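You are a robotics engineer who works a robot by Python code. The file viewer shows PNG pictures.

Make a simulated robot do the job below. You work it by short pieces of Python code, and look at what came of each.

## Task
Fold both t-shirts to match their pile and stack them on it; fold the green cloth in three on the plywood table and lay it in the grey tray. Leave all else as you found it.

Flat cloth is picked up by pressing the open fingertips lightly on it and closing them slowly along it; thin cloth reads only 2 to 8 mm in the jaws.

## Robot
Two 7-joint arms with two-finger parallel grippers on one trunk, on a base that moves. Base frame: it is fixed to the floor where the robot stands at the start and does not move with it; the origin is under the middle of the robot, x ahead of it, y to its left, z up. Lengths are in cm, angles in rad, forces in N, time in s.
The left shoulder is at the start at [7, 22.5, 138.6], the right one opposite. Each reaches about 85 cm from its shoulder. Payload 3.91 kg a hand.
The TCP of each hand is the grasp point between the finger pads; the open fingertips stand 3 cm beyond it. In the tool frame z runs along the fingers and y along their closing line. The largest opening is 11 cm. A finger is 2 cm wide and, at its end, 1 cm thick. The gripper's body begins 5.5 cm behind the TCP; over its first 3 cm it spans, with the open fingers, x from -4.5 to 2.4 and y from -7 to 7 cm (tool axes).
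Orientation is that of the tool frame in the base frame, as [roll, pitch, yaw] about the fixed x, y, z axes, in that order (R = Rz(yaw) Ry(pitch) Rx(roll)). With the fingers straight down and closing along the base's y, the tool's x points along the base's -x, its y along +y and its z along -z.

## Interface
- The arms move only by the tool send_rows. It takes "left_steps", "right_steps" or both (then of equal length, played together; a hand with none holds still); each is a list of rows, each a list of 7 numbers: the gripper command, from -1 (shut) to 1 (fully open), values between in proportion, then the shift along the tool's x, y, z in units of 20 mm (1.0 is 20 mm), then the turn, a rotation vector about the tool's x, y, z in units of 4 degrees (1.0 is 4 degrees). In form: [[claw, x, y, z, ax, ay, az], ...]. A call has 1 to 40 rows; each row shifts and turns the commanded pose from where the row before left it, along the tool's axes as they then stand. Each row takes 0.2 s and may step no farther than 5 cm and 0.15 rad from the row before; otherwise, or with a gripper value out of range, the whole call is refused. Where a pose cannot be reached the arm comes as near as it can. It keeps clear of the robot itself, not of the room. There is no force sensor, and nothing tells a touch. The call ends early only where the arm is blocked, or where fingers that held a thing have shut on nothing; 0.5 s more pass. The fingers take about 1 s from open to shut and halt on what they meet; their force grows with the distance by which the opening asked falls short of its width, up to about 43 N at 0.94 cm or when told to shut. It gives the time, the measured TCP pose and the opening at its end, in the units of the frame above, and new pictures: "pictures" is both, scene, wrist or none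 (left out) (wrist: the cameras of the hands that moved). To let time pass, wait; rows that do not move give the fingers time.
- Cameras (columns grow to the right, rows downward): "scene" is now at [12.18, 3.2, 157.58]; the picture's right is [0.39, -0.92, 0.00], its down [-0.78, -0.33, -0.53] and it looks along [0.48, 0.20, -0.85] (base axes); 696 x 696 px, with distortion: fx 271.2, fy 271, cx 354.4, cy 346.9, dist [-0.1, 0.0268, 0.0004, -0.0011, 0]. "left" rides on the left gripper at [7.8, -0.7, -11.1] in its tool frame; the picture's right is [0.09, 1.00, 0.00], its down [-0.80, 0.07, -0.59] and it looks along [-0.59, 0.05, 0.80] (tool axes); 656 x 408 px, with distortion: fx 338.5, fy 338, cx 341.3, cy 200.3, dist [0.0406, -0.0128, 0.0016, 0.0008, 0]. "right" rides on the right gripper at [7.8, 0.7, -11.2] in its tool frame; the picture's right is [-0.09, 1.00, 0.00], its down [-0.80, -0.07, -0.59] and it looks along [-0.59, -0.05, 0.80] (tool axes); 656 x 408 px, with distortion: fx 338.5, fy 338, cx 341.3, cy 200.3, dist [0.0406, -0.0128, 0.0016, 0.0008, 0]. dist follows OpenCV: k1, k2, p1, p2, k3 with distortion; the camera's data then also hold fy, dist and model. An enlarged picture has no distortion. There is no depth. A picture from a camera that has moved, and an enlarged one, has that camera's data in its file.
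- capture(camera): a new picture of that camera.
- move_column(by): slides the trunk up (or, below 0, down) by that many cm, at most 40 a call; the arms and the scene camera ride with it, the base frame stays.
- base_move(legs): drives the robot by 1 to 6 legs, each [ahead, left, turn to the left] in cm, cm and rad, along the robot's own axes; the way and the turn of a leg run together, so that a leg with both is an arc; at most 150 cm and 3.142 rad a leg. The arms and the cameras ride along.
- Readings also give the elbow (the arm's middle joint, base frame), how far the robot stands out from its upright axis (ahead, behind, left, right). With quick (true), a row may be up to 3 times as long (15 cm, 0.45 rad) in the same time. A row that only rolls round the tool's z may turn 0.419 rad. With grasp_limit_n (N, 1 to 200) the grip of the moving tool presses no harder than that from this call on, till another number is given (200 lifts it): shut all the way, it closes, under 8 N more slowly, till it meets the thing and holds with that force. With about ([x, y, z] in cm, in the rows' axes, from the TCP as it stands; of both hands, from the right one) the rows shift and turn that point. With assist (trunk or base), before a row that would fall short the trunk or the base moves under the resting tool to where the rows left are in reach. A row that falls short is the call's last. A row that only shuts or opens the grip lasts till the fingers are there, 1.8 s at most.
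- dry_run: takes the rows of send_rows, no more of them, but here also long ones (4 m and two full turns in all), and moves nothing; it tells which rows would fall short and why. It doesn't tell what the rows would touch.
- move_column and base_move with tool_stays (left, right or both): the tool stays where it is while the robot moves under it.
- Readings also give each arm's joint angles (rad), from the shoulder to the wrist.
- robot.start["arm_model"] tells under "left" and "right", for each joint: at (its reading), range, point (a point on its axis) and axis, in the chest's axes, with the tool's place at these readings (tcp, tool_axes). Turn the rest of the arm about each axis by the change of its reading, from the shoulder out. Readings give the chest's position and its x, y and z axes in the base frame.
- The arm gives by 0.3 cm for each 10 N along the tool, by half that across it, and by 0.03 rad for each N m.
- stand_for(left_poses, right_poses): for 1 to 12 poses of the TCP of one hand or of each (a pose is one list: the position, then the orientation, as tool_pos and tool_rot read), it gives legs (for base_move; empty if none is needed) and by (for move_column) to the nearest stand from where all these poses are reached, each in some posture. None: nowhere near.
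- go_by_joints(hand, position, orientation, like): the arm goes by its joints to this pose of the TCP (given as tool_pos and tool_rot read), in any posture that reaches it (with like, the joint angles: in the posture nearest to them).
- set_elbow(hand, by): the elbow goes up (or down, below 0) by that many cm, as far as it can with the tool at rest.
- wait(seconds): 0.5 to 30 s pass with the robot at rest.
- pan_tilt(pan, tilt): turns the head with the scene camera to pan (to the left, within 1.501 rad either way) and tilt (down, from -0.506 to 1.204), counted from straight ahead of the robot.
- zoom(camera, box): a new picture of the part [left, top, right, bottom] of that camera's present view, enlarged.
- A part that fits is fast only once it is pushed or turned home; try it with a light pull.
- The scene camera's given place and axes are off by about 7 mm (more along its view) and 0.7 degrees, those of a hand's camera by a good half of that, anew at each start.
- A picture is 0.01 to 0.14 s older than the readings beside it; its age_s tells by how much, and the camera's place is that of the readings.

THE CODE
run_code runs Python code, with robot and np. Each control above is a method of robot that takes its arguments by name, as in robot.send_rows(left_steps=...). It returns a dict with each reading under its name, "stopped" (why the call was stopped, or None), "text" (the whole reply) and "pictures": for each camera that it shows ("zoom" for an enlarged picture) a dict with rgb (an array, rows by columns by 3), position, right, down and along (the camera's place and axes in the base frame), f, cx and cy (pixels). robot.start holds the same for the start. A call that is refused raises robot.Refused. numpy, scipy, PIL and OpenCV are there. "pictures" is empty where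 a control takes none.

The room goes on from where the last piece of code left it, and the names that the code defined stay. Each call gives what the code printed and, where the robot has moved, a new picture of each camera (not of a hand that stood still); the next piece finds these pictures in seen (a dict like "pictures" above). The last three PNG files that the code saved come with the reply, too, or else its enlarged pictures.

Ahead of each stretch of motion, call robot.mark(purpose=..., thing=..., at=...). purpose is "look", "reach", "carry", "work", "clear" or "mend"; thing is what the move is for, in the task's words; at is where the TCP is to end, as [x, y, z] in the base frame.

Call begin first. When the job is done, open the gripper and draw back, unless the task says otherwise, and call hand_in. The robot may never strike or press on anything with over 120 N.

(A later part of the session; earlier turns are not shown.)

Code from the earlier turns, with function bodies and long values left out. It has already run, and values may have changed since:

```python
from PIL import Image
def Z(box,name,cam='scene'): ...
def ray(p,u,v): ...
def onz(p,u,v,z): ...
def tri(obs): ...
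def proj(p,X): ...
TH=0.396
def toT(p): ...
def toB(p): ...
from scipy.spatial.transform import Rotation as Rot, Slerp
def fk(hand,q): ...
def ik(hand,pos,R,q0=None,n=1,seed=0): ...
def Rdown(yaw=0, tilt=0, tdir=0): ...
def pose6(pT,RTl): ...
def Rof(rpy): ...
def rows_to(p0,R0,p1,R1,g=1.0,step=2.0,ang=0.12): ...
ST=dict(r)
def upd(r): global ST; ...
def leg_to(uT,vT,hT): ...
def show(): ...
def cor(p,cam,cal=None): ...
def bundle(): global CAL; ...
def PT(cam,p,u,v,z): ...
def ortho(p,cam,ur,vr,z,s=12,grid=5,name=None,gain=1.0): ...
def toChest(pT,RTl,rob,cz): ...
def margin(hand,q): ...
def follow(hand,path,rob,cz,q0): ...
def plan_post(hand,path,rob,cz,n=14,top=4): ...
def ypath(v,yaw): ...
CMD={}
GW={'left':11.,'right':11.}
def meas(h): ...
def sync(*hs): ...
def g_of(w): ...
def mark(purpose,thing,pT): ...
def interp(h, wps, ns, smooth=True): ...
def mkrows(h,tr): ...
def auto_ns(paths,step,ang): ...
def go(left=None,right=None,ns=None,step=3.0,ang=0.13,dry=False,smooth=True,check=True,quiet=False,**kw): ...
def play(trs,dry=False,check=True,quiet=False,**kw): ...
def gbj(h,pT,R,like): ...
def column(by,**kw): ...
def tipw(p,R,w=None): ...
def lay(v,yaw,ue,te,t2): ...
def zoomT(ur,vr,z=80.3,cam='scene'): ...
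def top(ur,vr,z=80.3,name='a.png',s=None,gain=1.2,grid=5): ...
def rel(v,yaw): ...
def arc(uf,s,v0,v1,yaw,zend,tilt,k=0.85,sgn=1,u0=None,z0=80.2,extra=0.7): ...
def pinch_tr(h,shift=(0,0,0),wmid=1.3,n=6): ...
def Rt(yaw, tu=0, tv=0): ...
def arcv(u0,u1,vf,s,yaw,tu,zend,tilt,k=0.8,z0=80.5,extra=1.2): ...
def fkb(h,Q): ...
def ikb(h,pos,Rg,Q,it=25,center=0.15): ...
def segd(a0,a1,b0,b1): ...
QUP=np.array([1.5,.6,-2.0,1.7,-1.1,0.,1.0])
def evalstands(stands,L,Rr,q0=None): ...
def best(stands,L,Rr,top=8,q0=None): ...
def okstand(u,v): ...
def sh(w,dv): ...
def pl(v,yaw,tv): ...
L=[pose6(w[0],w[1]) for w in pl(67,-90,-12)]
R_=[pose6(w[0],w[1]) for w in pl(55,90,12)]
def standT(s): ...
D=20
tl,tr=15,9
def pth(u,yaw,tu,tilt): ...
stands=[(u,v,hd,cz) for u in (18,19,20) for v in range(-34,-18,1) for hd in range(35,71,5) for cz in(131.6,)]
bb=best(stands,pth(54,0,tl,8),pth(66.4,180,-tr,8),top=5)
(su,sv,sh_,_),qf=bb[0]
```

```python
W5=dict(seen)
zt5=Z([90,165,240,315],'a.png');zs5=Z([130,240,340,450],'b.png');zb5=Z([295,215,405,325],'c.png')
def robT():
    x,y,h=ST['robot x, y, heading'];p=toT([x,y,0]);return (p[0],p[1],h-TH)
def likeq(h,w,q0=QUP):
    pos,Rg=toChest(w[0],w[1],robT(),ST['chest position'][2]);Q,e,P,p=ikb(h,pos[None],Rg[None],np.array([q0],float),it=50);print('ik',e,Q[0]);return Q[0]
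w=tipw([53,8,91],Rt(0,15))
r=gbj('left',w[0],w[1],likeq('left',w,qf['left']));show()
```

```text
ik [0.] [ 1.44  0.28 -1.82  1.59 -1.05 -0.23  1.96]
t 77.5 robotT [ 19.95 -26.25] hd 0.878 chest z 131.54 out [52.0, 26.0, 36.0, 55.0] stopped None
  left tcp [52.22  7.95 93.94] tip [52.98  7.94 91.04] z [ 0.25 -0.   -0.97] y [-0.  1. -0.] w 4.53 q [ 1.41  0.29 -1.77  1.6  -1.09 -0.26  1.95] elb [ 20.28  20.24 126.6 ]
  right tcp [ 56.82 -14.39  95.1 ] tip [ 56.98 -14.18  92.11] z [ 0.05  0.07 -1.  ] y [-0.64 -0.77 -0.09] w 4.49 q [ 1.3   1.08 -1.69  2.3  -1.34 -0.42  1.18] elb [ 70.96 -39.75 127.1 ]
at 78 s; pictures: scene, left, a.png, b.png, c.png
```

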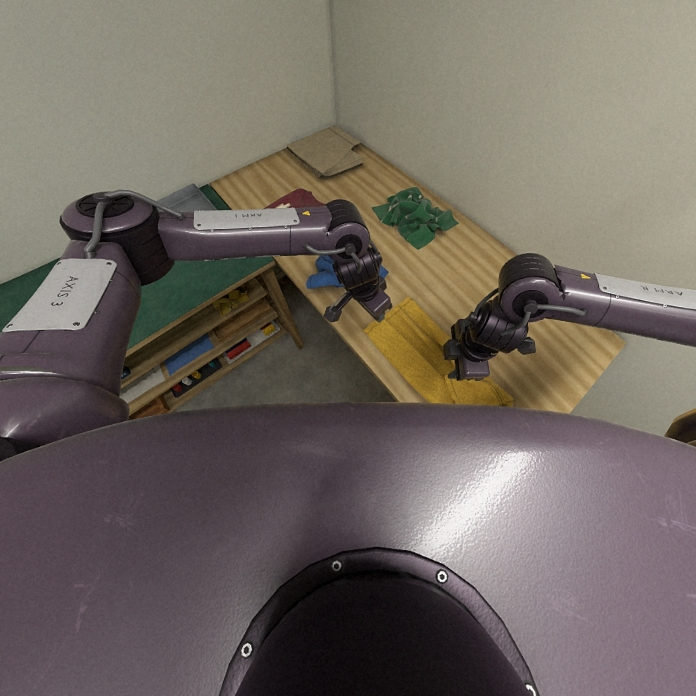

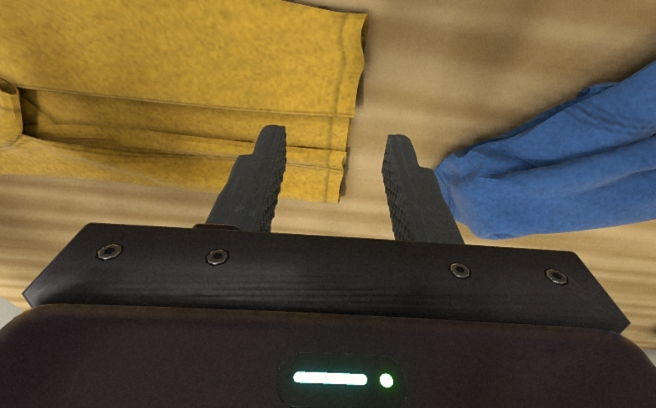

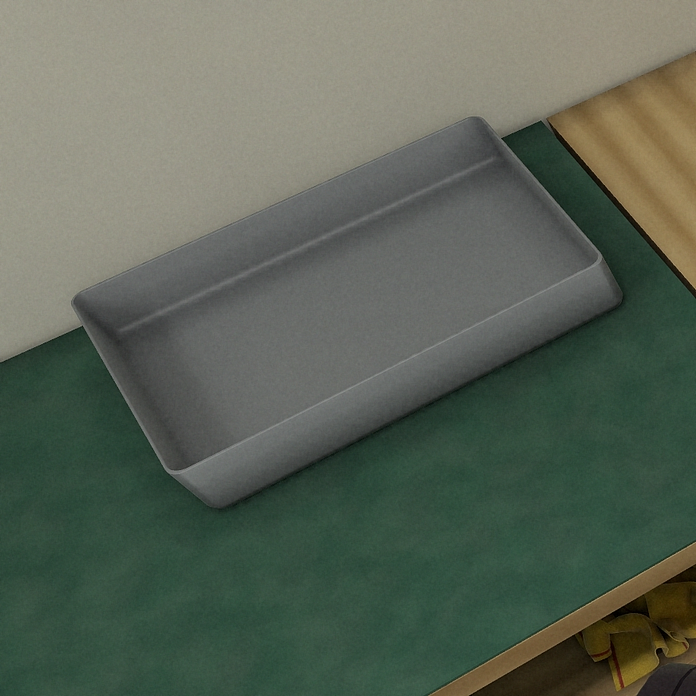

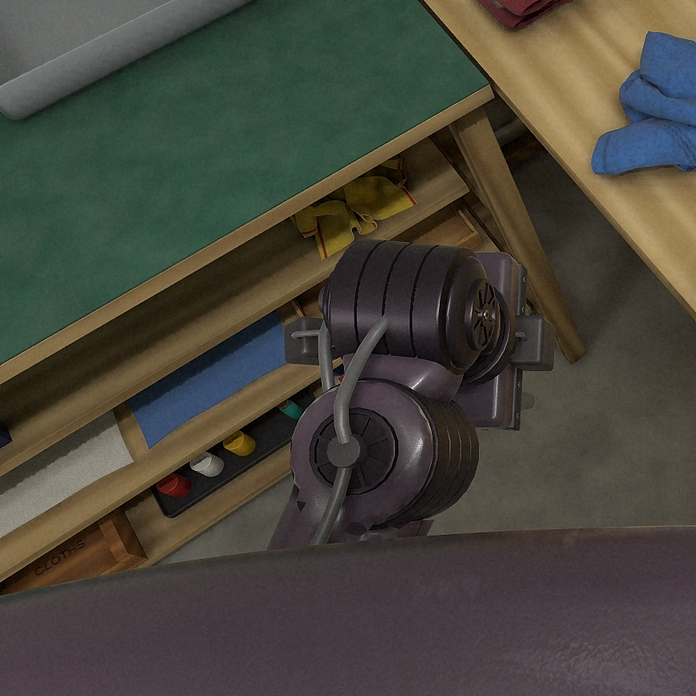

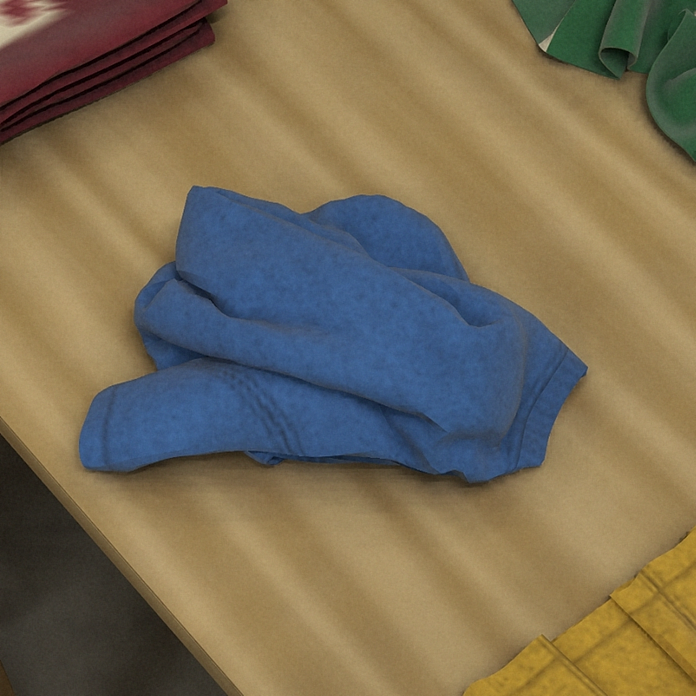

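```python
ortho(seen['left'],'left',(45,75),(-15,20),80.7,s=20,name='a.png')
A=dict(left=[tipw([53.6,9,88],Rt(0,15)),tipw([54.2,9.4,83],Rt(0,15)),tipw([54.2,9.4,80.55],Rt(0,15))],
       right=[tipw([67,1,89],Rt(165,-7)),tipw([66.5,9.1,83],Rt(180,-9)),tipw([66.5,9.1,80.45],Rt(180,-9))],ns=[12,5,3])
t=go(**A,dry=True)
if 'fall short' not in t: go(**A)
```

```text
20 rows: every row is in reach
t 82.1 robotT [ 19.95 -26.25] hd 0.878 chest z 131.67 out [65.0, 26.0, 34.0, 34.0] stopped None
  left tcp [53.37  9.33 83.56] tip [54.13  9.31 80.66] z [ 0.26 -0.01 -0.97] y [-0.    1.   -0.01] w 4.53 q [ 1.24  0.2  -1.88  1.31 -0.86 -0.27  1.75] elb [ 21.78  17.88 121.6 ]
  right tcp [66.98  9.2  83.5 ] tip [66.52  9.2  80.54] z [-0.16 -0.   -0.99] y [ 0. -1.  0.] w 4.49 q [ 1.28  0.2  -1.9   0.71 -1.12  0.25 -0.12] elb [ 62.88 -15.78 122.6 ]
  err left [-0.06 -0.07  0.11] [-0.01  0.    0.  ]
  err right [0.01 0.1  0.09] [-0. -0.  0.]
at 82 s; pictures: scene, right, left, a.png
```

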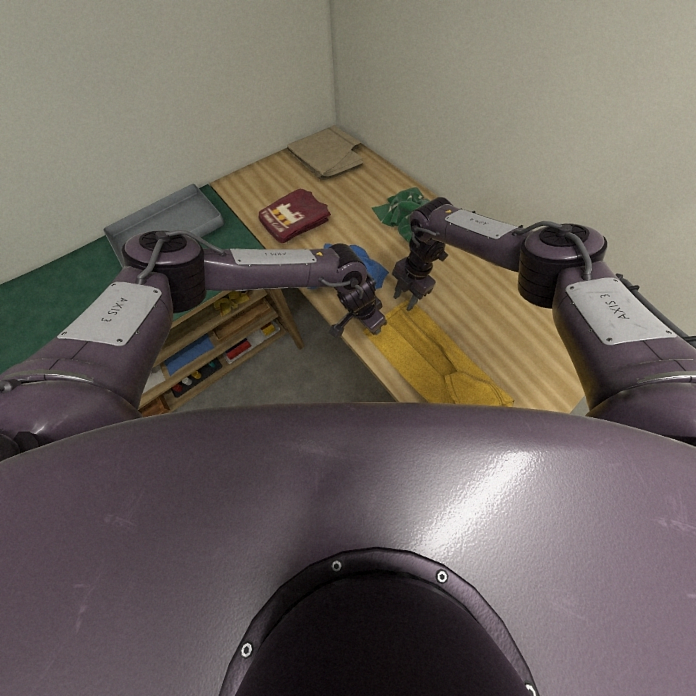

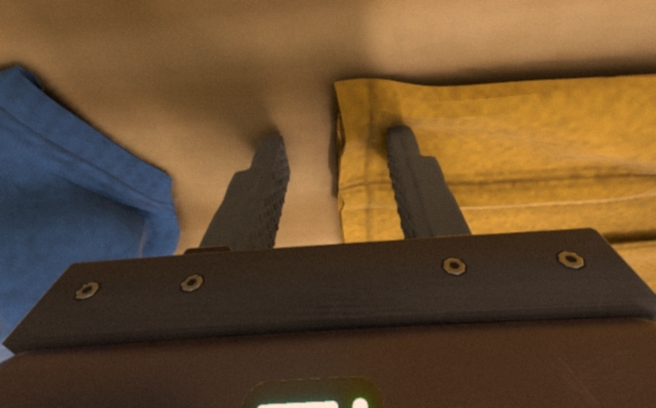

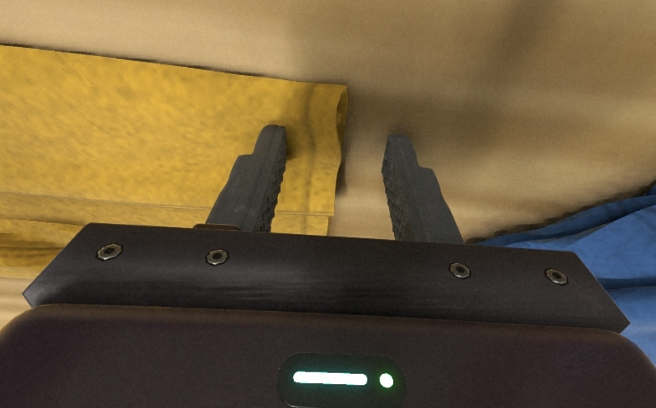

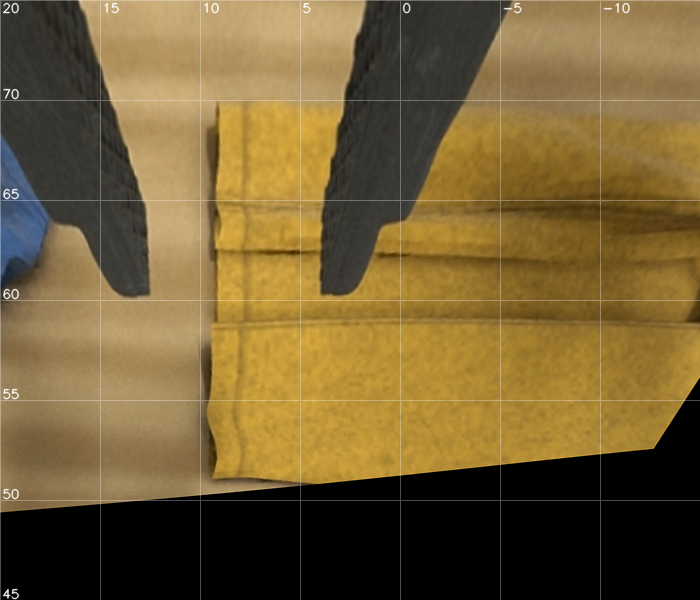

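```python
def edge_pinch_tr(h,inward,t=0.3,thmax=12,dz=-0.08,wmid=1.3,n=6,drag=0.0):
    # the inner fingertip stays put; the outer one sweeps along the table
    p,R=CMD[h];w0=GW[h];d=np.array(inward,float);y=R[:,1]*np.sign(R[:,1]@d)
    anchor=p+3*R[:,2]+y*w0/2+[0,0,dz];ax=np.cross([0,0,-1],d)
    ws=list(np.linspace(w0,wmid,n+1)[1:])+[0,0,0,0];real=[w0]+list(np.linspace(w0,wmid,n+1)[1:])+[.8,.5,.5];out=[]
    for w,wr in zip(ws,real):
        th=min(np.arcsin(min(1,t/(wr+.3))),np.radians(thmax));Q=Rot.from_rotvec(ax*th).as_matrix();Rn=Q@R
        out.append((anchor-d*drag*(w0-wr)/(w0-.5)-Q@y*wr/2-3*Rn[:,2],Rn,w))
    return out
mark('work','yellow t-shirt',[60,-30,85.5])
play({'left':edge_pinch_tr('left',(0,-1,0),drag=.3),'right':edge_pinch_tr('right',(0,-1,0),drag=.3)})
A=dict(left=[tipw([54.2,5.8,86],Rt(0,15,-6)),tipw([54.2,-0.5,93.5],Rt(0,15,3))],right=[tipw([66.5,5.6,86],Rt(180,-9,-6)),tipw([66.4,-0.7,93.5],Rt(180,-9,3))],ns=[5,6])
go(**A)
```

```text
t 84.3 robotT [ 19.95 -26.24] hd 0.878 chest z 131.54 out [67.0, 26.0, 35.0, 29.0] stopped None
  left tcp [53.39  8.34 83.42] tip [54.18  7.74 80.59] z [ 0.26 -0.2  -0.94] y [ 0.    0.98 -0.21] w 0.34 q [ 1.2   0.24 -1.82  1.25 -0.85 -0.07  1.68] elb [ 20.6   18.16 120.5 ]
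  right tcp [66.97  8.28 83.35] tip [66.51  7.68 80.45] z [-0.15 -0.2  -0.97] y [-0.   -0.98  0.2 ] w 0.43 q [ 1.28 -0.12 -2.51  0.34 -1.1   0.83  0.02] elb [ 55.76 -10.52 121.4 ]
  err left [-0.03  0.04  0.17] [ 0. -0. -0.]
  err right [-0.    0.27  0.13] [ 0. -0. -0.]
t 87.7 robotT [ 19.95 -26.25] hd 0.878 chest z 131.56 out [57.0, 26.0, 29.0, 50.0] stopped None
  left tcp [53.46 -0.83 96.4 ] tip [54.24 -0.69 93.51] z [ 0.26  0.05 -0.96] y [-0.    1.    0.05] w 0.33 q [ 1.41  0.09 -1.72  1.67 -1.24 -0.38  2.22] elb [ 25.39  16.92 126.5 ]
  right tcp [66.87 -0.89 96.43] tip [66.41 -0.74 93.47] z [-0.15  0.05 -0.99] y [-0.   -1.   -0.05] w 0.32 q [ 1.54  0.78 -1.81  1.6  -1.24  0.11  0.12] elb [ 71.26 -30.22 130.3 ]
  err left [ 0.03 -0.18  0.01] [-0. -0. -0.]
  err right [ 0.   -0.04 -0.03] [-0. -0.  0.]
at 88 s; pictures: scene, right, left
```

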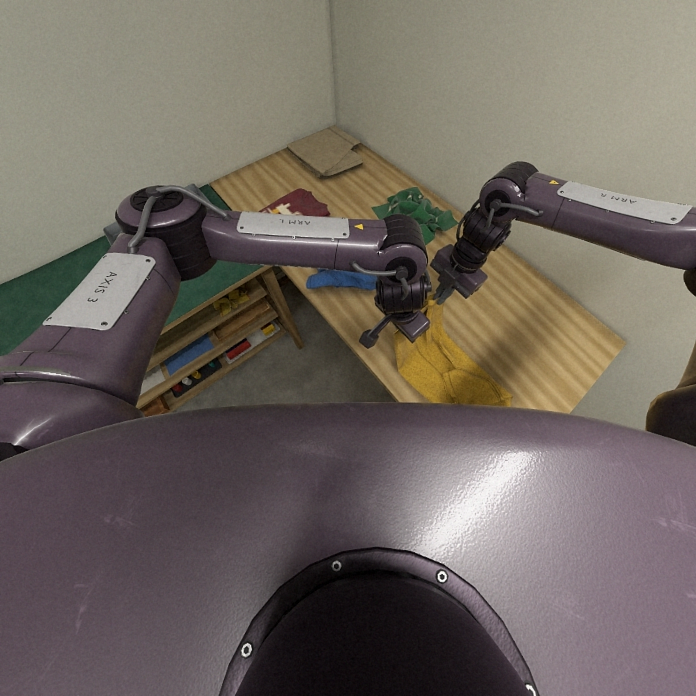

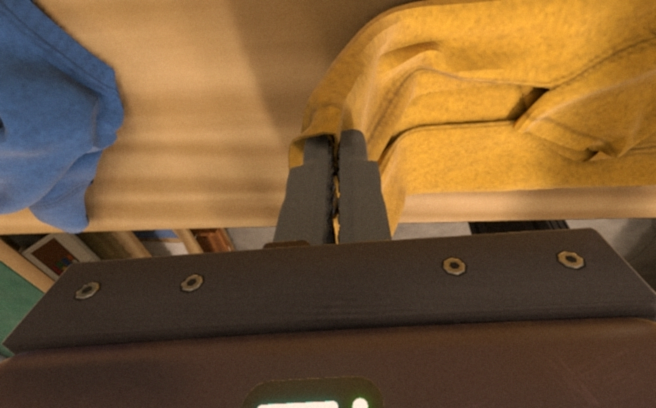

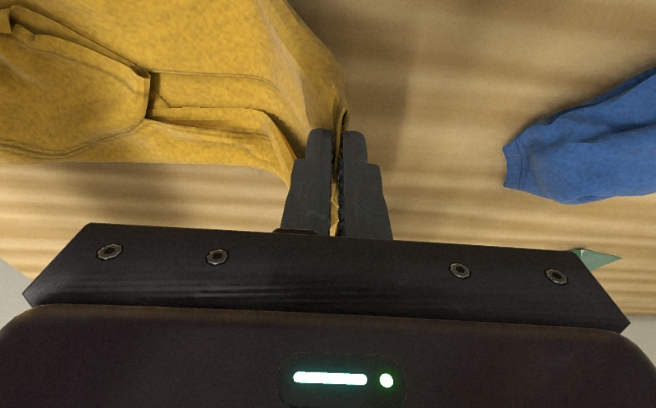

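```python
zR=Z([250,60,430,230],'a.png','right');zL=Z([250,60,430,230],'b.png','left');zz=Z([370,280,520,410],'c.png')
```

```text
at 88 s; pictures: a.png, b.png, c.png
```

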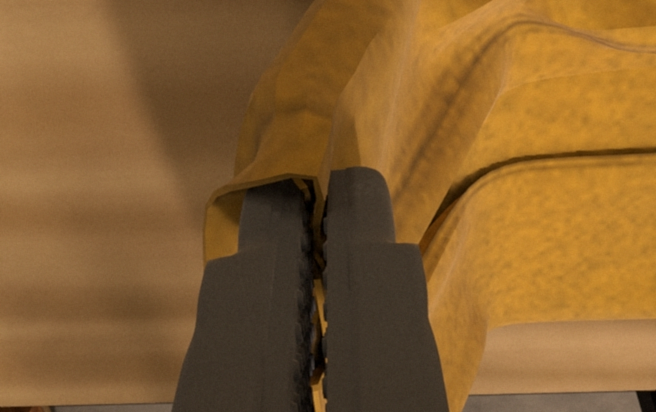

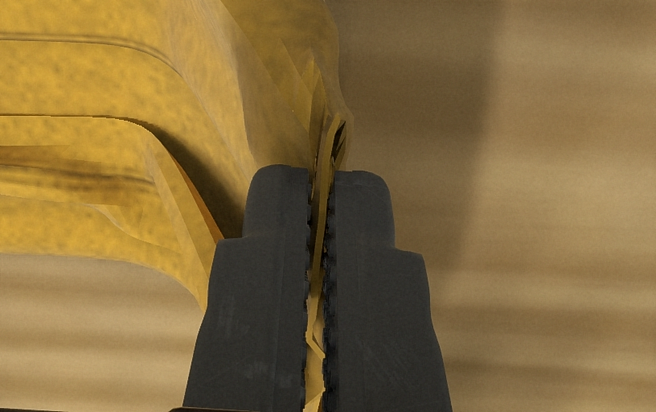

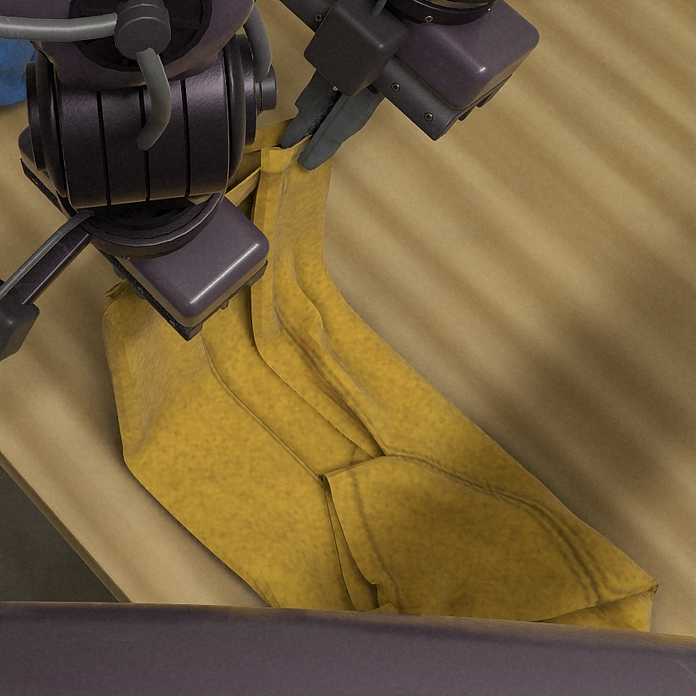

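```python
u0,v0,h0=robT()
r=upd(robot.base_move(legs=[leg_to(u0,v0-21,h0)]));sync();show()
r=upd(robot.pan_tilt(pan=-0.35,tilt=1.15))
```

```text
t 89.9 robotT [ 19.79 -46.95] hd 0.879 chest z 131.56 out [57.0, 26.0, 29.0, 50.0] stopped None
  left tcp [ 53.5  -21.66  96.45] tip [ 54.28 -21.5   93.56] z [ 0.26  0.05 -0.96] y [-0.01  1.    0.05] w 0.33 q [ 1.41  0.09 -1.72  1.66 -1.25 -0.38  2.22] elb [ 25.5   -3.83 126.6 ]
  right tcp [ 66.9  -21.75  96.5 ] tip [ 66.43 -21.58  93.54] z [-0.15  0.06 -0.99] y [-0.   -1.   -0.06] w 0.32 q [ 1.54  0.79 -1.81  1.6  -1.24  0.11  0.12] elb [ 71.32 -51.06 130.3 ]
at 91 s; pictures: scene, right, left
```

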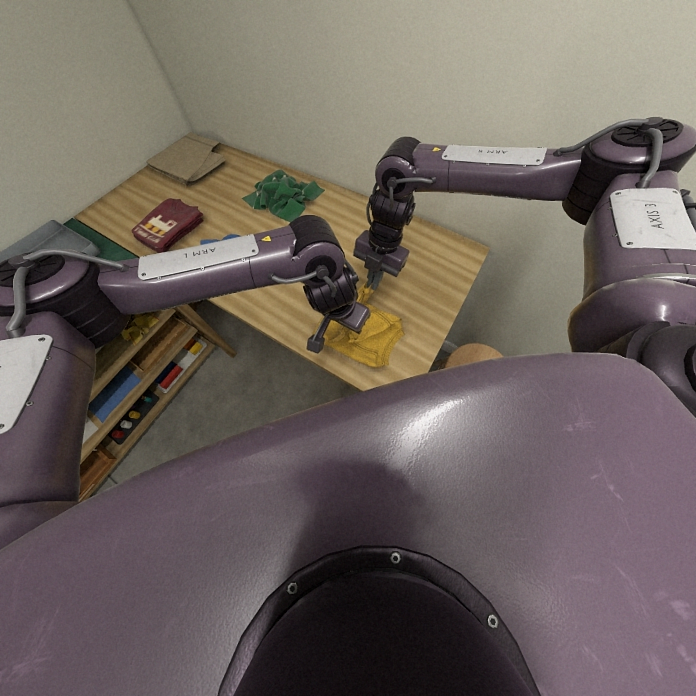

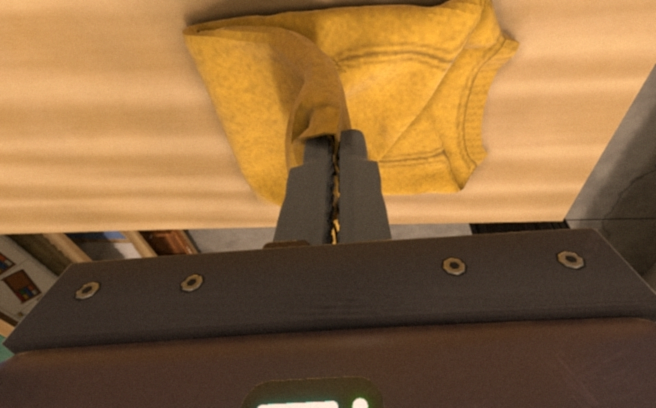

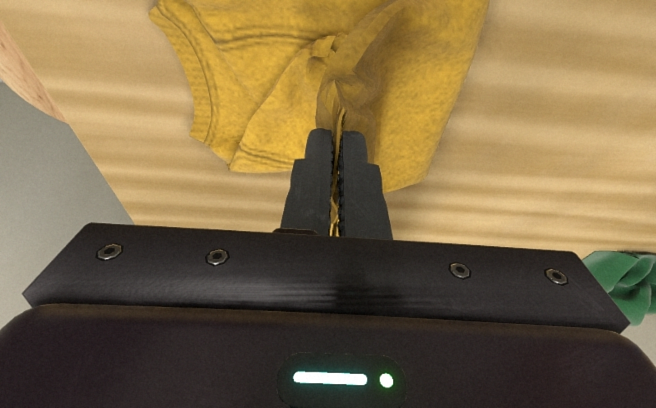

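```python
for tlv,trv in((20,25),(12,25),(8,15)):
    A=dict(left=[tipw([54.2,-27.3,87.5],Rt(0,15,tlv*.6)),tipw([54.2,-30,82.3],Rt(0,15,tlv))],right=[tipw([66.2,-27.3,87.5],Rt(180,-9,trv*.6)),tipw([66.0,-30,82.3],Rt(180,-9,trv))],ns=[5,5])
    t=go(**A,dry=True)
    if 'fall short' not in t: go(**A);break
a=ortho(seen['left'],'left',(45,75),(-40,-5),81.2,s=18);b=ortho(seen['right'],'right',(45,75),(-40,-5),81.2,s=18)
Image.fromarray(np.hstack([a,b])).save('b.png')
zz=top((45,75),(-40,-5),81.2,s=18)
```

```text
10 rows: left hand would fall short: row 9 (row 9: the arm would meet the robot's body; short by 0.9 cm and 0.017 rad; another posture of the arm reaches the last pose; with assist the robot looks for a place from which the rows are in reach)
10 rows: every row is in reach
t 94.4 robotT [ 19.8  -46.93] hd 0.879 chest z 131.63 out [46.0, 26.0, 29.0, 57.0] stopped None
  left tcp [ 53.4  -30.37  85.08] tip [ 54.18 -29.76  82.25] z [ 0.26  0.2  -0.94] y [-0.02  0.98  0.2 ] w 0.33 q [ 1.19 -0.26 -1.96  1.38 -1.16 -0.64  2.32] elb [ 31.04 -12.87 120.4 ]
  right tcp [ 66.43 -31.18  85.09] tip [ 65.97 -29.93  82.4 ] z [-0.16  0.42 -0.9 ] y [-0.03 -0.91 -0.42] w 0.32 q [ 1.17  1.22 -1.9   1.82 -0.51 -0.04 -0.24] elb [ 69.71 -65.02 126.4 ]
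  err left [-0.03  0.25 -0.05] [-0.   -0.   -0.01]
  err right [-0.02  0.08  0.11] [-0.    0.    0.01]
at 94 s; pictures: scene, right, left, b.png, a.png
```

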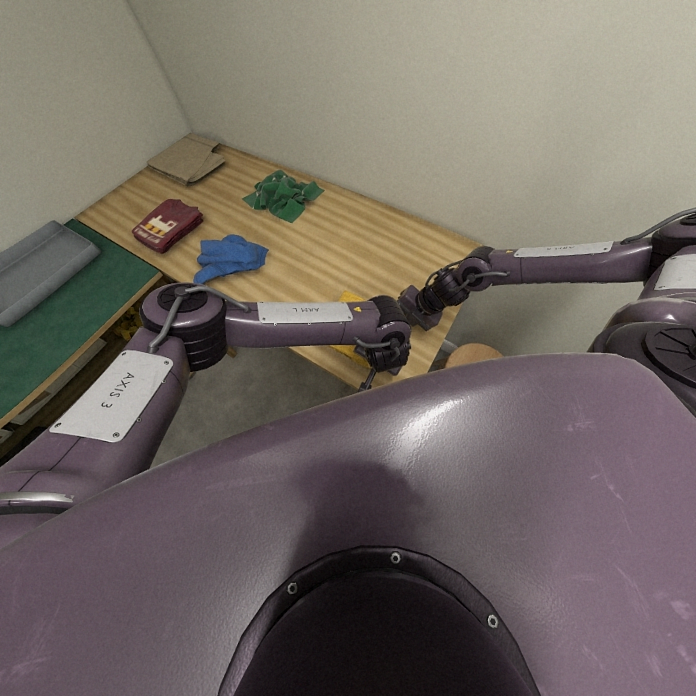

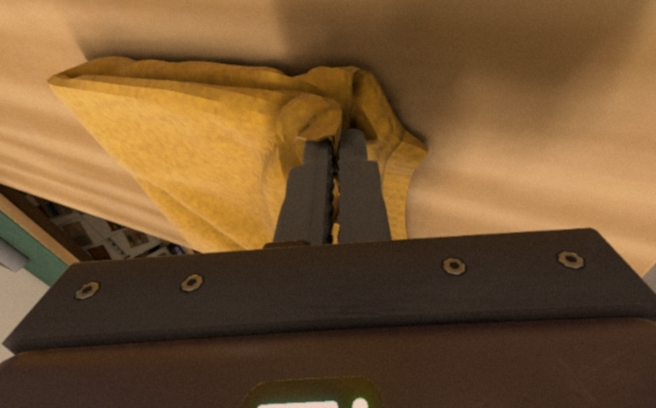

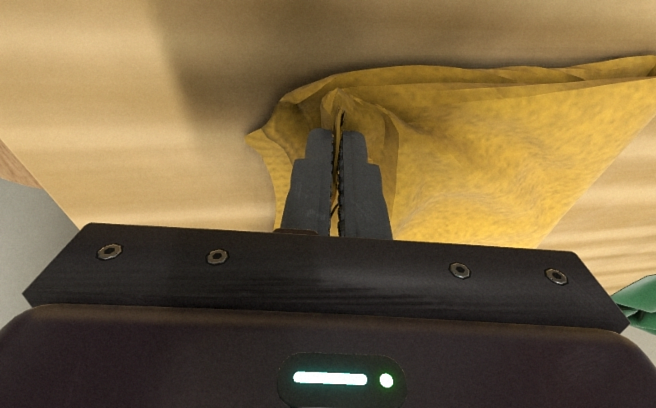

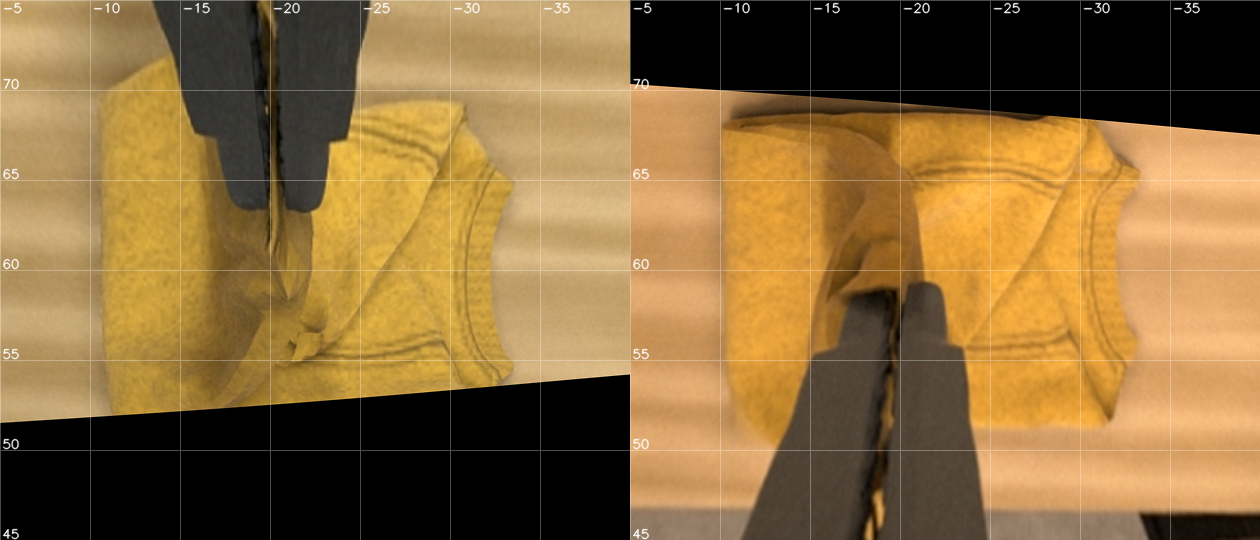

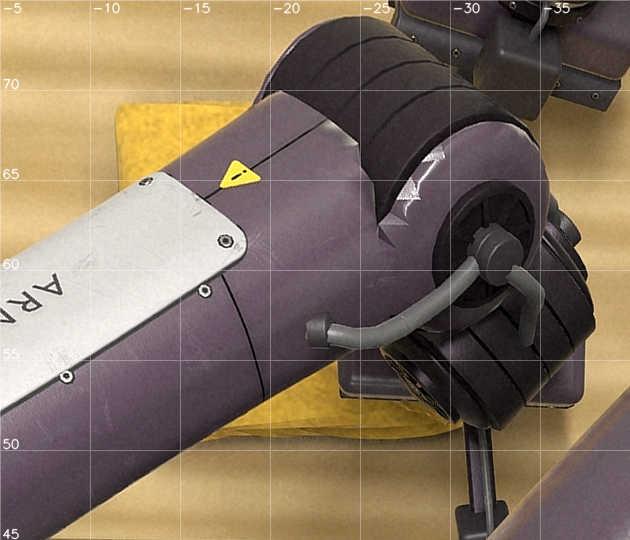

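```python
def cap(c): return robot.capture(camera=c)['pictures'][c]
mark('clear','yellow t-shirt',[60,-22,94])
A=dict(left=[tipw([54.2,-30.3,82.4],Rt(0,15,12),1.8),tipw([54,-32,84.2],Rt(0,15,10),2.0),tipw([53.6,-31,88],Rt(0,15,4),3)],
       right=[tipw([66,-30.4,82.6],Rt(180,-9,25),1.8),tipw([66.2,-32.3,84.2],Rt(180,-9,25),2.0),tipw([66.6,-31.5,88],Rt(180,-9,12),3)],ns=[3,3,3])
t=go(**A,dry=True)
if 'fall short' not in t:
    go(**A,quiet=True)
    mark('reach','yellow t-shirt',[60,-12,92])
    go(left=[tipw([53.6,-14,90],Rt(0,15,-8),5)],right=[tipw([67,-14,90],Rt(180,-9,-8),5)],ns=[8])
    a=ortho(cap('left'),'left',(45,75),(-40,-5),81.2,s=18);b=ortho(cap('right'),'right',(45,75),(-40,-5),81.2,s=18)
    Image.fromarray(np.hstack([a,b])).save('b.png')
    zz=top((45,75),(-40,-5),81.2,s=24)
```

```text
9 rows: every row is in reach
t 100.8 robotT [ 19.8  -46.93] hd 0.879 chest z 131.55 out [66.0, 26.0, 37.0, 36.0] stopped None
  left tcp [ 52.79 -13.42  92.83] tip [ 53.56 -13.84  89.96] z [ 0.26 -0.14 -0.96] y [ 0.02  0.99 -0.14] w 5.05 q [ 1.36  0.31 -1.74  1.54 -1.03 -0.14  1.86] elb [ 19.53  -0.47 125.2 ]
  right tcp [ 67.47 -13.48  92.94] tip [ 67.01 -13.91  90.01] z [-0.15 -0.14 -0.98] y [ 0.01 -0.99  0.14] w 5.07 q [ 1.55  0.24 -2.07  0.93 -1.28  0.43  0.02] elb [ 64.55 -36.42 129.9 ]
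  err left [-0.04  0.17 -0.04] [-0.  0. -0.]
  err right [0.   0.1  0.01] [-0. -0. -0.]
at 101 s; pictures: scene, right, left, b.png, a.png
```

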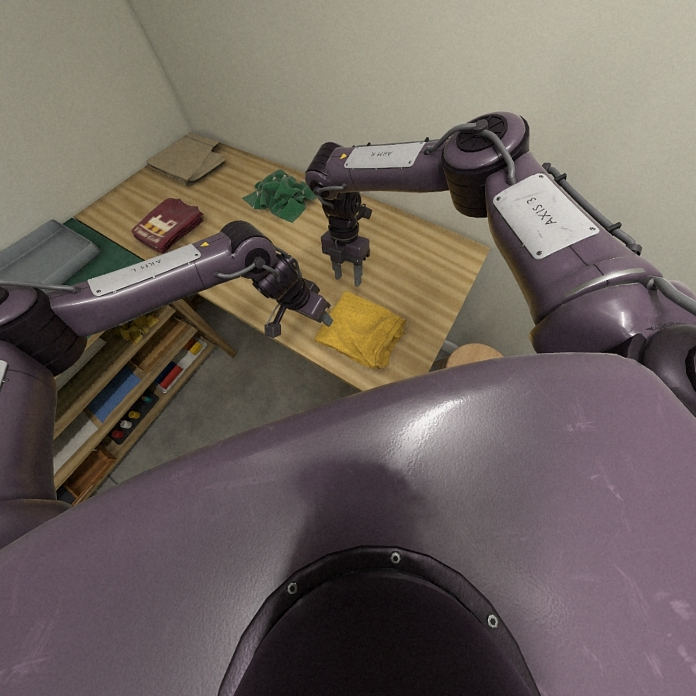

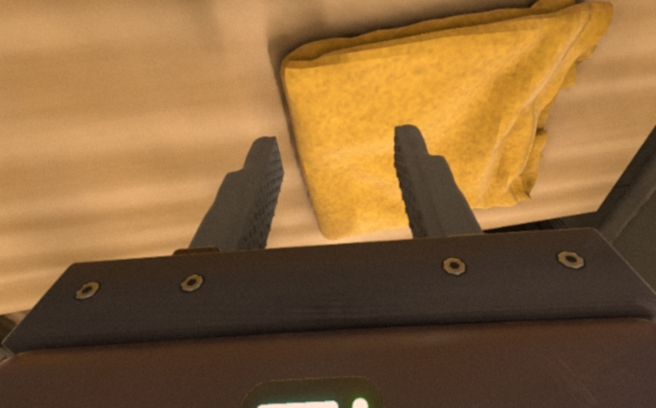

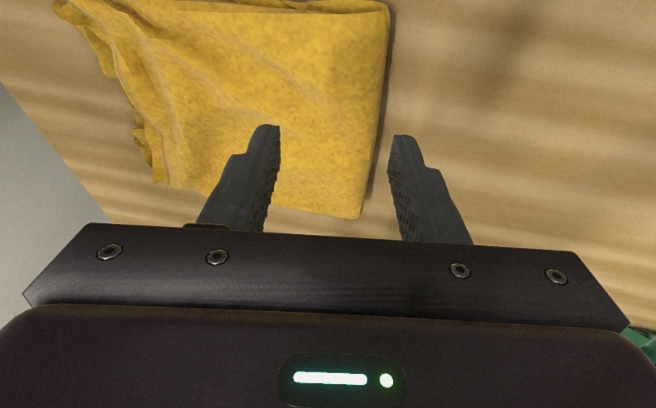

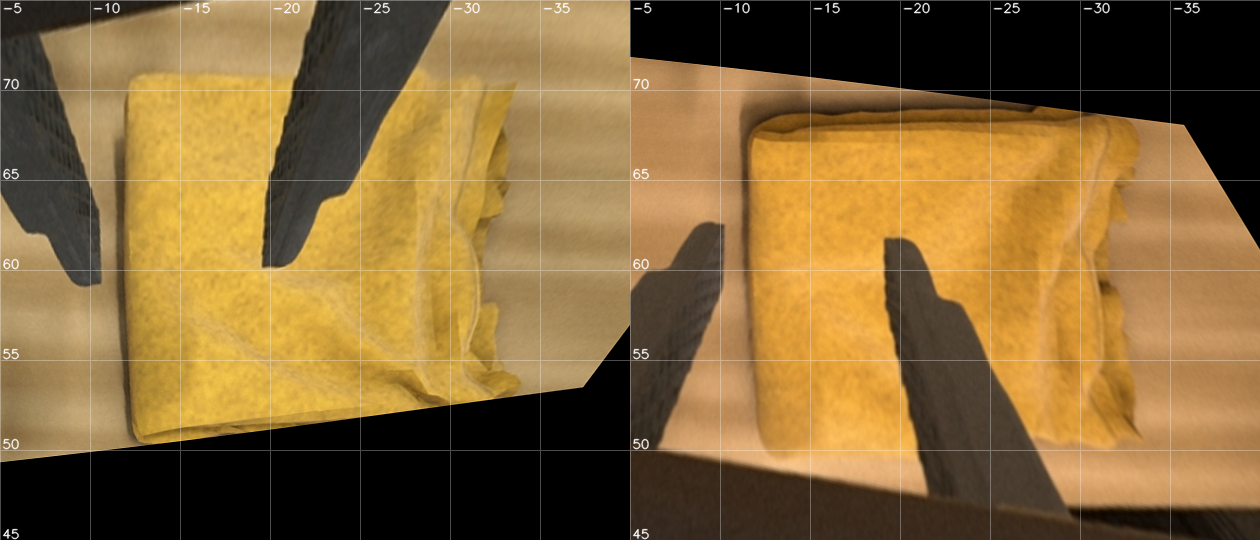

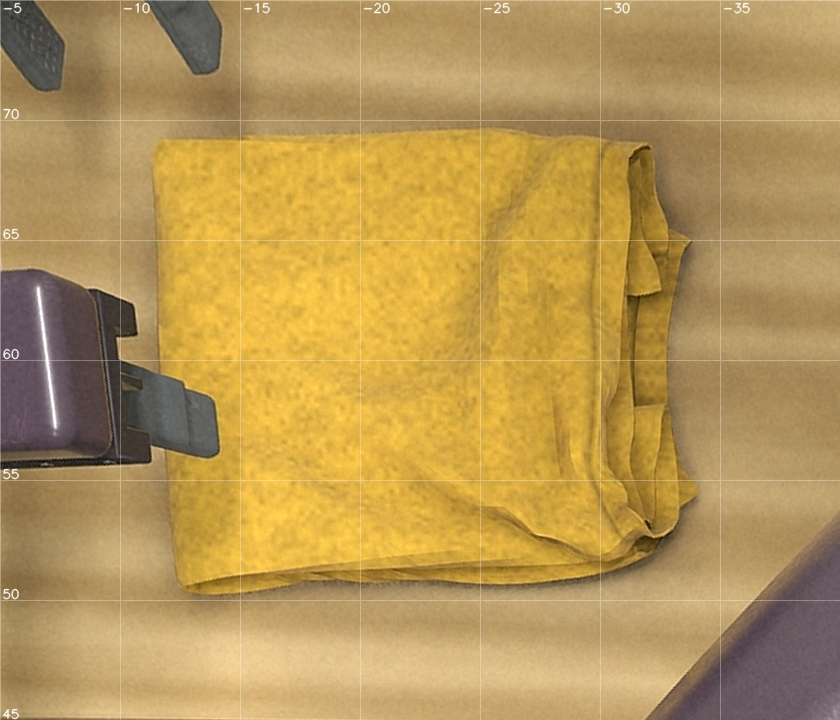

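```python
def anch(p,R,w,inward):
    d=np.array(inward,float);y=R[:,1]*np.sign(R[:,1]@d);return (np.array(p,float)-y*w/2-3*R[:,2],R,w)
IN=(0,-1,0)
A=dict(left=[anch([54,-14.9,84],Rt(0,15,-8),5,IN),anch([54,-14.9,81.1],Rt(0,15,-8),5,IN)],right=[anch([66,-14.5,84],Rt(180,-9,-8),5,IN),anch([66,-14.5,81.1],Rt(180,-9,-8),5,IN)],ns=[4,4])
go(**A)
zR=Z([230,50,450,230],'a.png','right');zL=Z([230,50,450,230],'b.png','left')
```

```text
t 103.6 robotT [ 19.8  -46.93] hd 0.879 chest z 131.55 out [67.0, 26.0, 35.0, 29.0] stopped None
  left tcp [ 53.19 -11.83  83.64] tip [ 53.96 -12.26  80.77] z [ 0.26 -0.14 -0.96] y [ 0.02  0.99 -0.14] w 5.05 q [ 1.21  0.24 -1.81  1.28 -0.87 -0.14  1.67] elb [ 20.52  -2.51 120.6 ]
  right tcp [ 66.42 -11.54  83.69] tip [ 65.95 -11.98  80.76] z [-0.15 -0.15 -0.98] y [ 0.01 -0.99  0.15] w 5.07 q [ 1.3  -0.05 -2.27  0.43 -1.15  0.61 -0.06] elb [ 57.43 -31.92 122.4 ]
  err left [-0.08  0.18  0.02] [-0.01  0.    0.  ]
  err right [-0.02  0.07  0.  ] [-0.01 -0.   -0.  ]
at 104 s; pictures: scene, right, left, a.png, b.png
```

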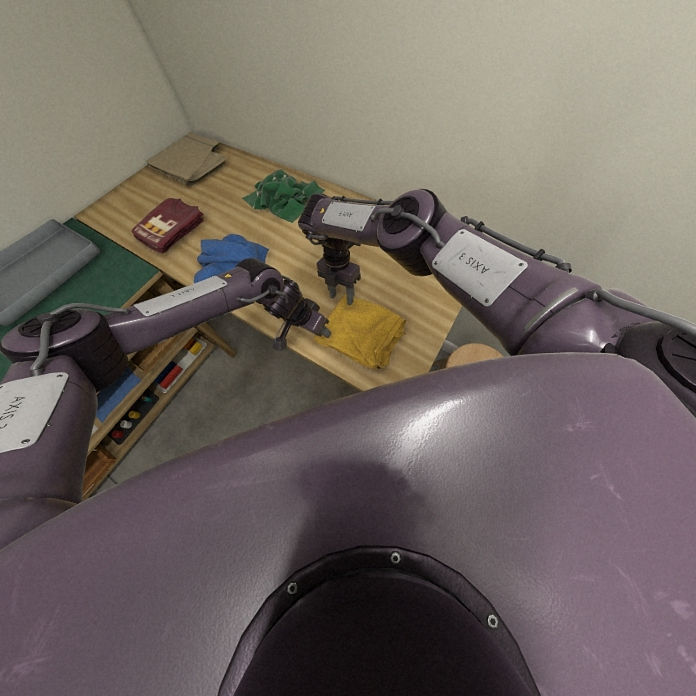

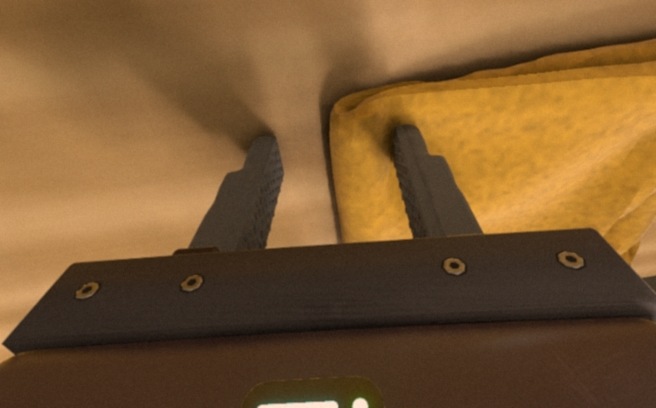

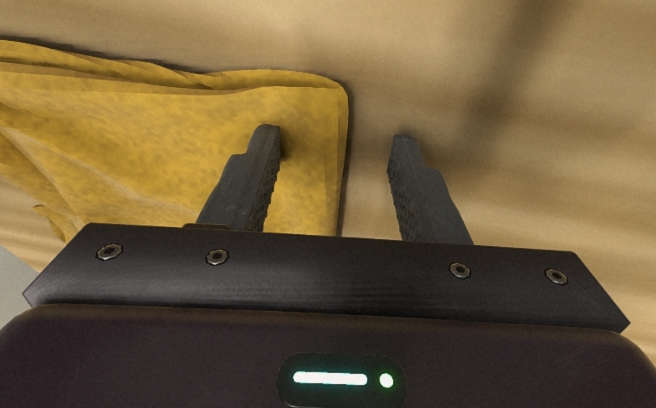

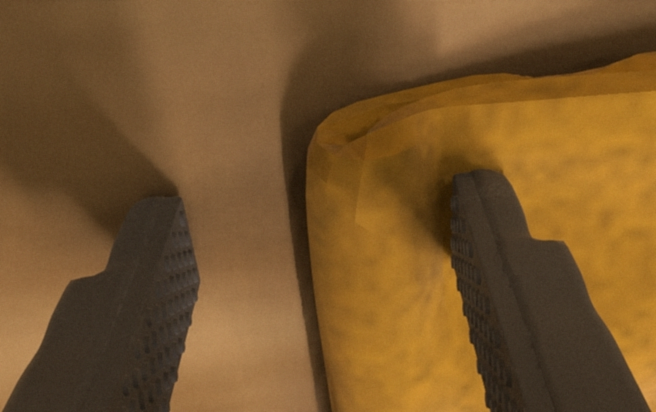

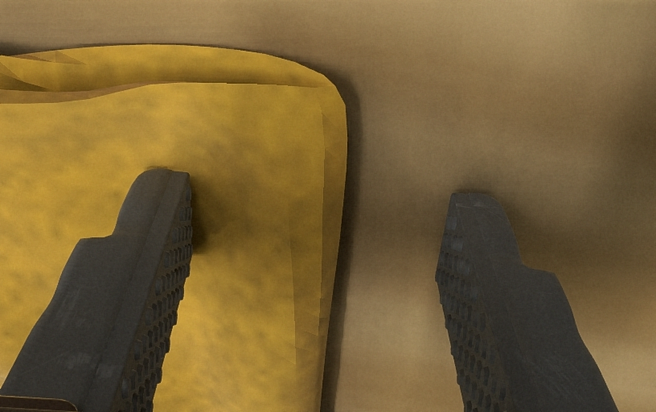

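```python
def edge_pinch2(h,inward,t,thmax,dz=-0.1,wmid=1.7,n=6,drag=0.0):
    p,R=CMD[h];w0=GW[h];d=np.array(inward,float);y=R[:,1]*np.sign(R[:,1]@d);th0=np.arcsin(y[2])
    anchor=p+3*R[:,2]+y*w0/2+[0,0,dz];ax=np.cross([0,0,-1],d)
    ws=list(np.linspace(w0,wmid,n+1)[1:])+[0,0,0,0];real=[w0]+list(np.linspace(w0,wmid,n+1)[1:])+[1.2,.9,.9];out=[]
    for w,wr in zip(ws,real):
        th=min(np.arcsin(min(1,t/wr)),np.radians(thmax))-th0;Q=Rot.from_rotvec(ax*th).as_matrix();Rn=Q@R
        out.append((anchor-d*drag*(w0-wr)/(w0-.9)-Q@y*wr/2-3*Rn[:,2],Rn,w))
    return out
mark('carry','yellow t-shirt',[53,61,88])
for tm in(20,17,14,11):
    T={'left':edge_pinch2('left',IN,.75,20,drag=.2),'right':edge_pinch2('right',IN,.8,tm,drag=.2)}
    t=play(T,dry=True)
    if 'fall short' not in t: print(tm);play(T);break
zR=Z([230,50,450,230],'a.png','right');zL=Z([230,50,450,230],'b.png','left')
go(left=[tipw([54,-15.5,88],Rt(0,15,-10))],right=[tipw([66,-15.1,88],Rt(180,-9,-10))],ns=[5])
```

```text
10 rows: right hand would fall short: row 6 (row 6: joint 3 at its end (1 is at the shoulder); short by 0.1 cm and 0.052 rad; another posture of the arm reaches the last pose; with assist the robot looks for a place from which the rows are in reach)
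10 rows: every row is in reach
17
t 106.2 robotT [ 19.8  -46.93] hd 0.879 chest z 131.56 out [67.0, 26.0, 36.0, 29.0] stopped None
  left tcp [ 53.15 -13.01  83.66] tip [ 53.93 -14.01  80.95] z [ 0.26 -0.34 -0.9 ] y [ 0.02  0.94 -0.34] w 0.6 q [ 1.18  0.26 -1.78  1.21 -0.86  0.09  1.64] elb [ 19.94  -2.59 119.9 ]
  right tcp [ 66.16 -12.79  83.91] tip [ 65.69 -13.44  81.02] z [-0.15 -0.22 -0.96] y [ 0.01 -0.98  0.22] w 0.68 q [ 1.32 -0.08 -2.44  0.45 -1.13  0.75  0.02] elb [ 56.9  -31.38 122.8 ]
  err left [-0.09  0.27  0.1 ] [-0. -0.  0.]
  err right [-0.31  0.21  0.21] [ 0.08 -0.   -0.  ]
t 108.5 robotT [ 19.8  -46.93] hd 0.879 chest z 131.56 out [63.0, 26.0, 36.0, 39.0] stopped None
  left tcp [ 53.18 -14.85  90.76] tip [ 53.96 -15.36  87.91] z [ 0.26 -0.17 -0.95] y [ 0.02  0.99 -0.17] w 0.58 q [ 1.31  0.28 -1.75  1.5  -0.99 -0.14  1.84] elb [ 20.11  -1.15 123.8 ]
  right tcp [ 66.22 -15.03  90.8 ] tip [ 65.74 -15.33  87.85] z [-0.16 -0.1  -0.98] y [ 0.01 -0.99  0.1 ] w 0.66 q [ 1.53  0.34 -2.06  1.1  -1.18  0.35  0.1 ] elb [ 66.37 -38.8  129.5 ]
  err left [-0.05  0.13 -0.09] [ 0. -0.  0.]
  err right [-0.25 -0.44 -0.12] [ 0.07  0.01 -0.  ]
at 108 s; pictures: scene, right, left, a.png, b.png
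```

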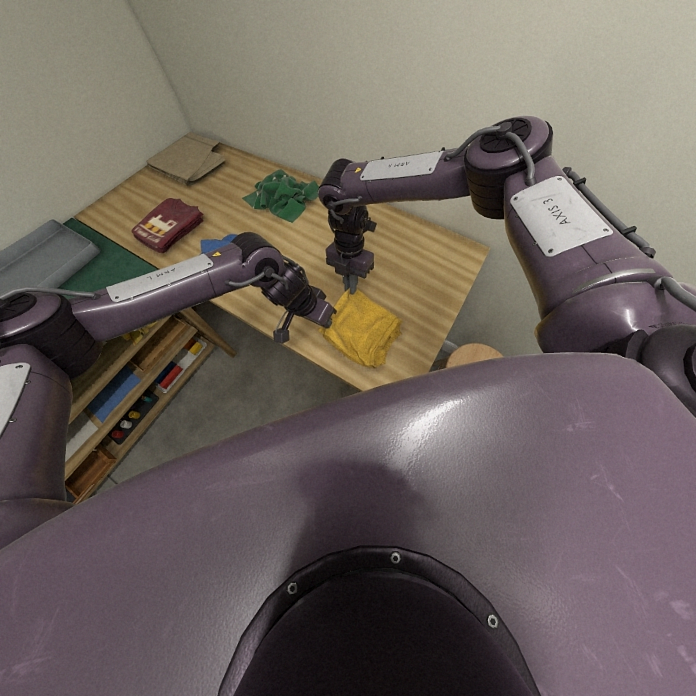

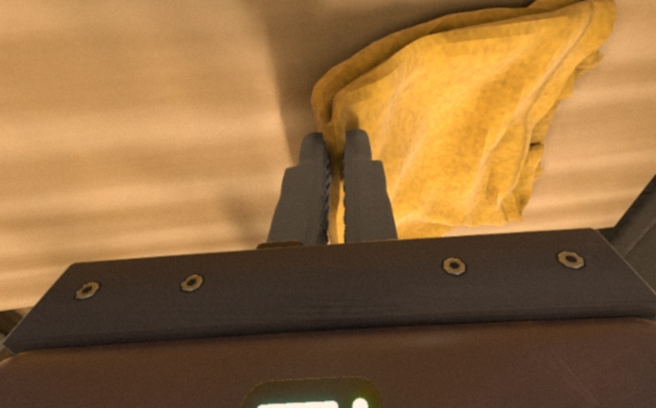

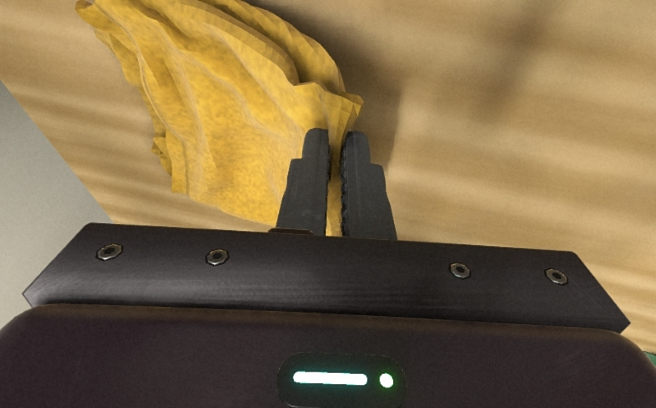

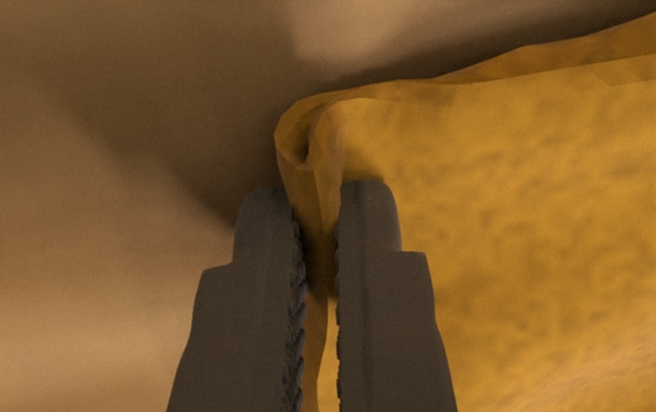

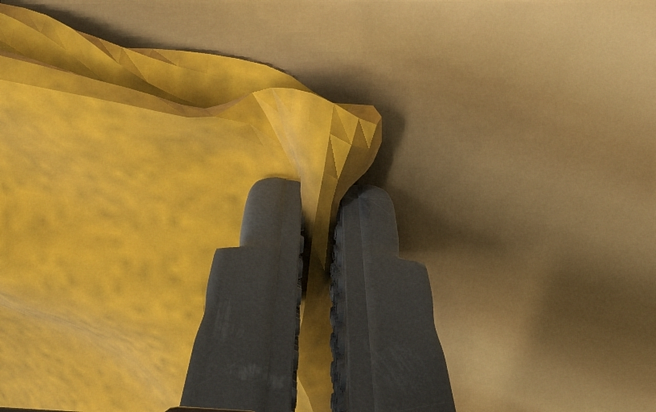

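```python
sync('right')
print('foot',PT('scene',zs5,575,358,0),'corner',[PT('scene',zs5,489,86,h) for h in(76,78,80)])
zs6=Z([60,250,270,460],'a.png')
go(left=[tipw([54,-19,98],Rt(0,15,-5)),tipw([55,-17,108],Rt(-10,14,-3))],right=[tipw([66,-18.7,98],Rt(180,-9,-5)),tipw([66.8,-18.8,108],Rt(170,-12,2))],ns=[6,6])
```

```text
foot [42.67 54.78  0.  ] corner [array([46.34, 52.09, 76.  ]), array([45.81, 50.22, 78.  ]), array([45.28, 48.34, 80.  ])]
t 114.8 robotT [ 19.8  -46.93] hd 0.879 chest z 131.47 out [59.0, 26.0, 32.0, 48.0] stopped None
  left tcp [ 54.16 -16.65 110.88] tip [ 54.88 -16.82 107.97] z [ 0.24 -0.06 -0.97] y [ 0.17  0.99 -0.02] w 0.58 q [ 1.83  0.21 -1.69  1.71 -1.24  0.14  2.06] elb [ 22.11  -2.09 138.8 ]
  right tcp [ 67.34 -19.07 110.98] tip [ 66.72 -18.95 108.05] z [-0.2   0.04 -0.98] y [-0.18 -0.98 -0.  ] w 0.65 q [ 2.03  0.67 -2.06  1.58 -1.28  0.54  0.38] elb [ 69.29 -49.45 141.5 ]
  err left [-0.12  0.2  -0.03] [-0.01  0.    0.  ]
  err right [-0.09 -0.17  0.05] [ 0.01 -0.   -0.  ]
at 115 s; pictures: scene, right, left, a.png
```

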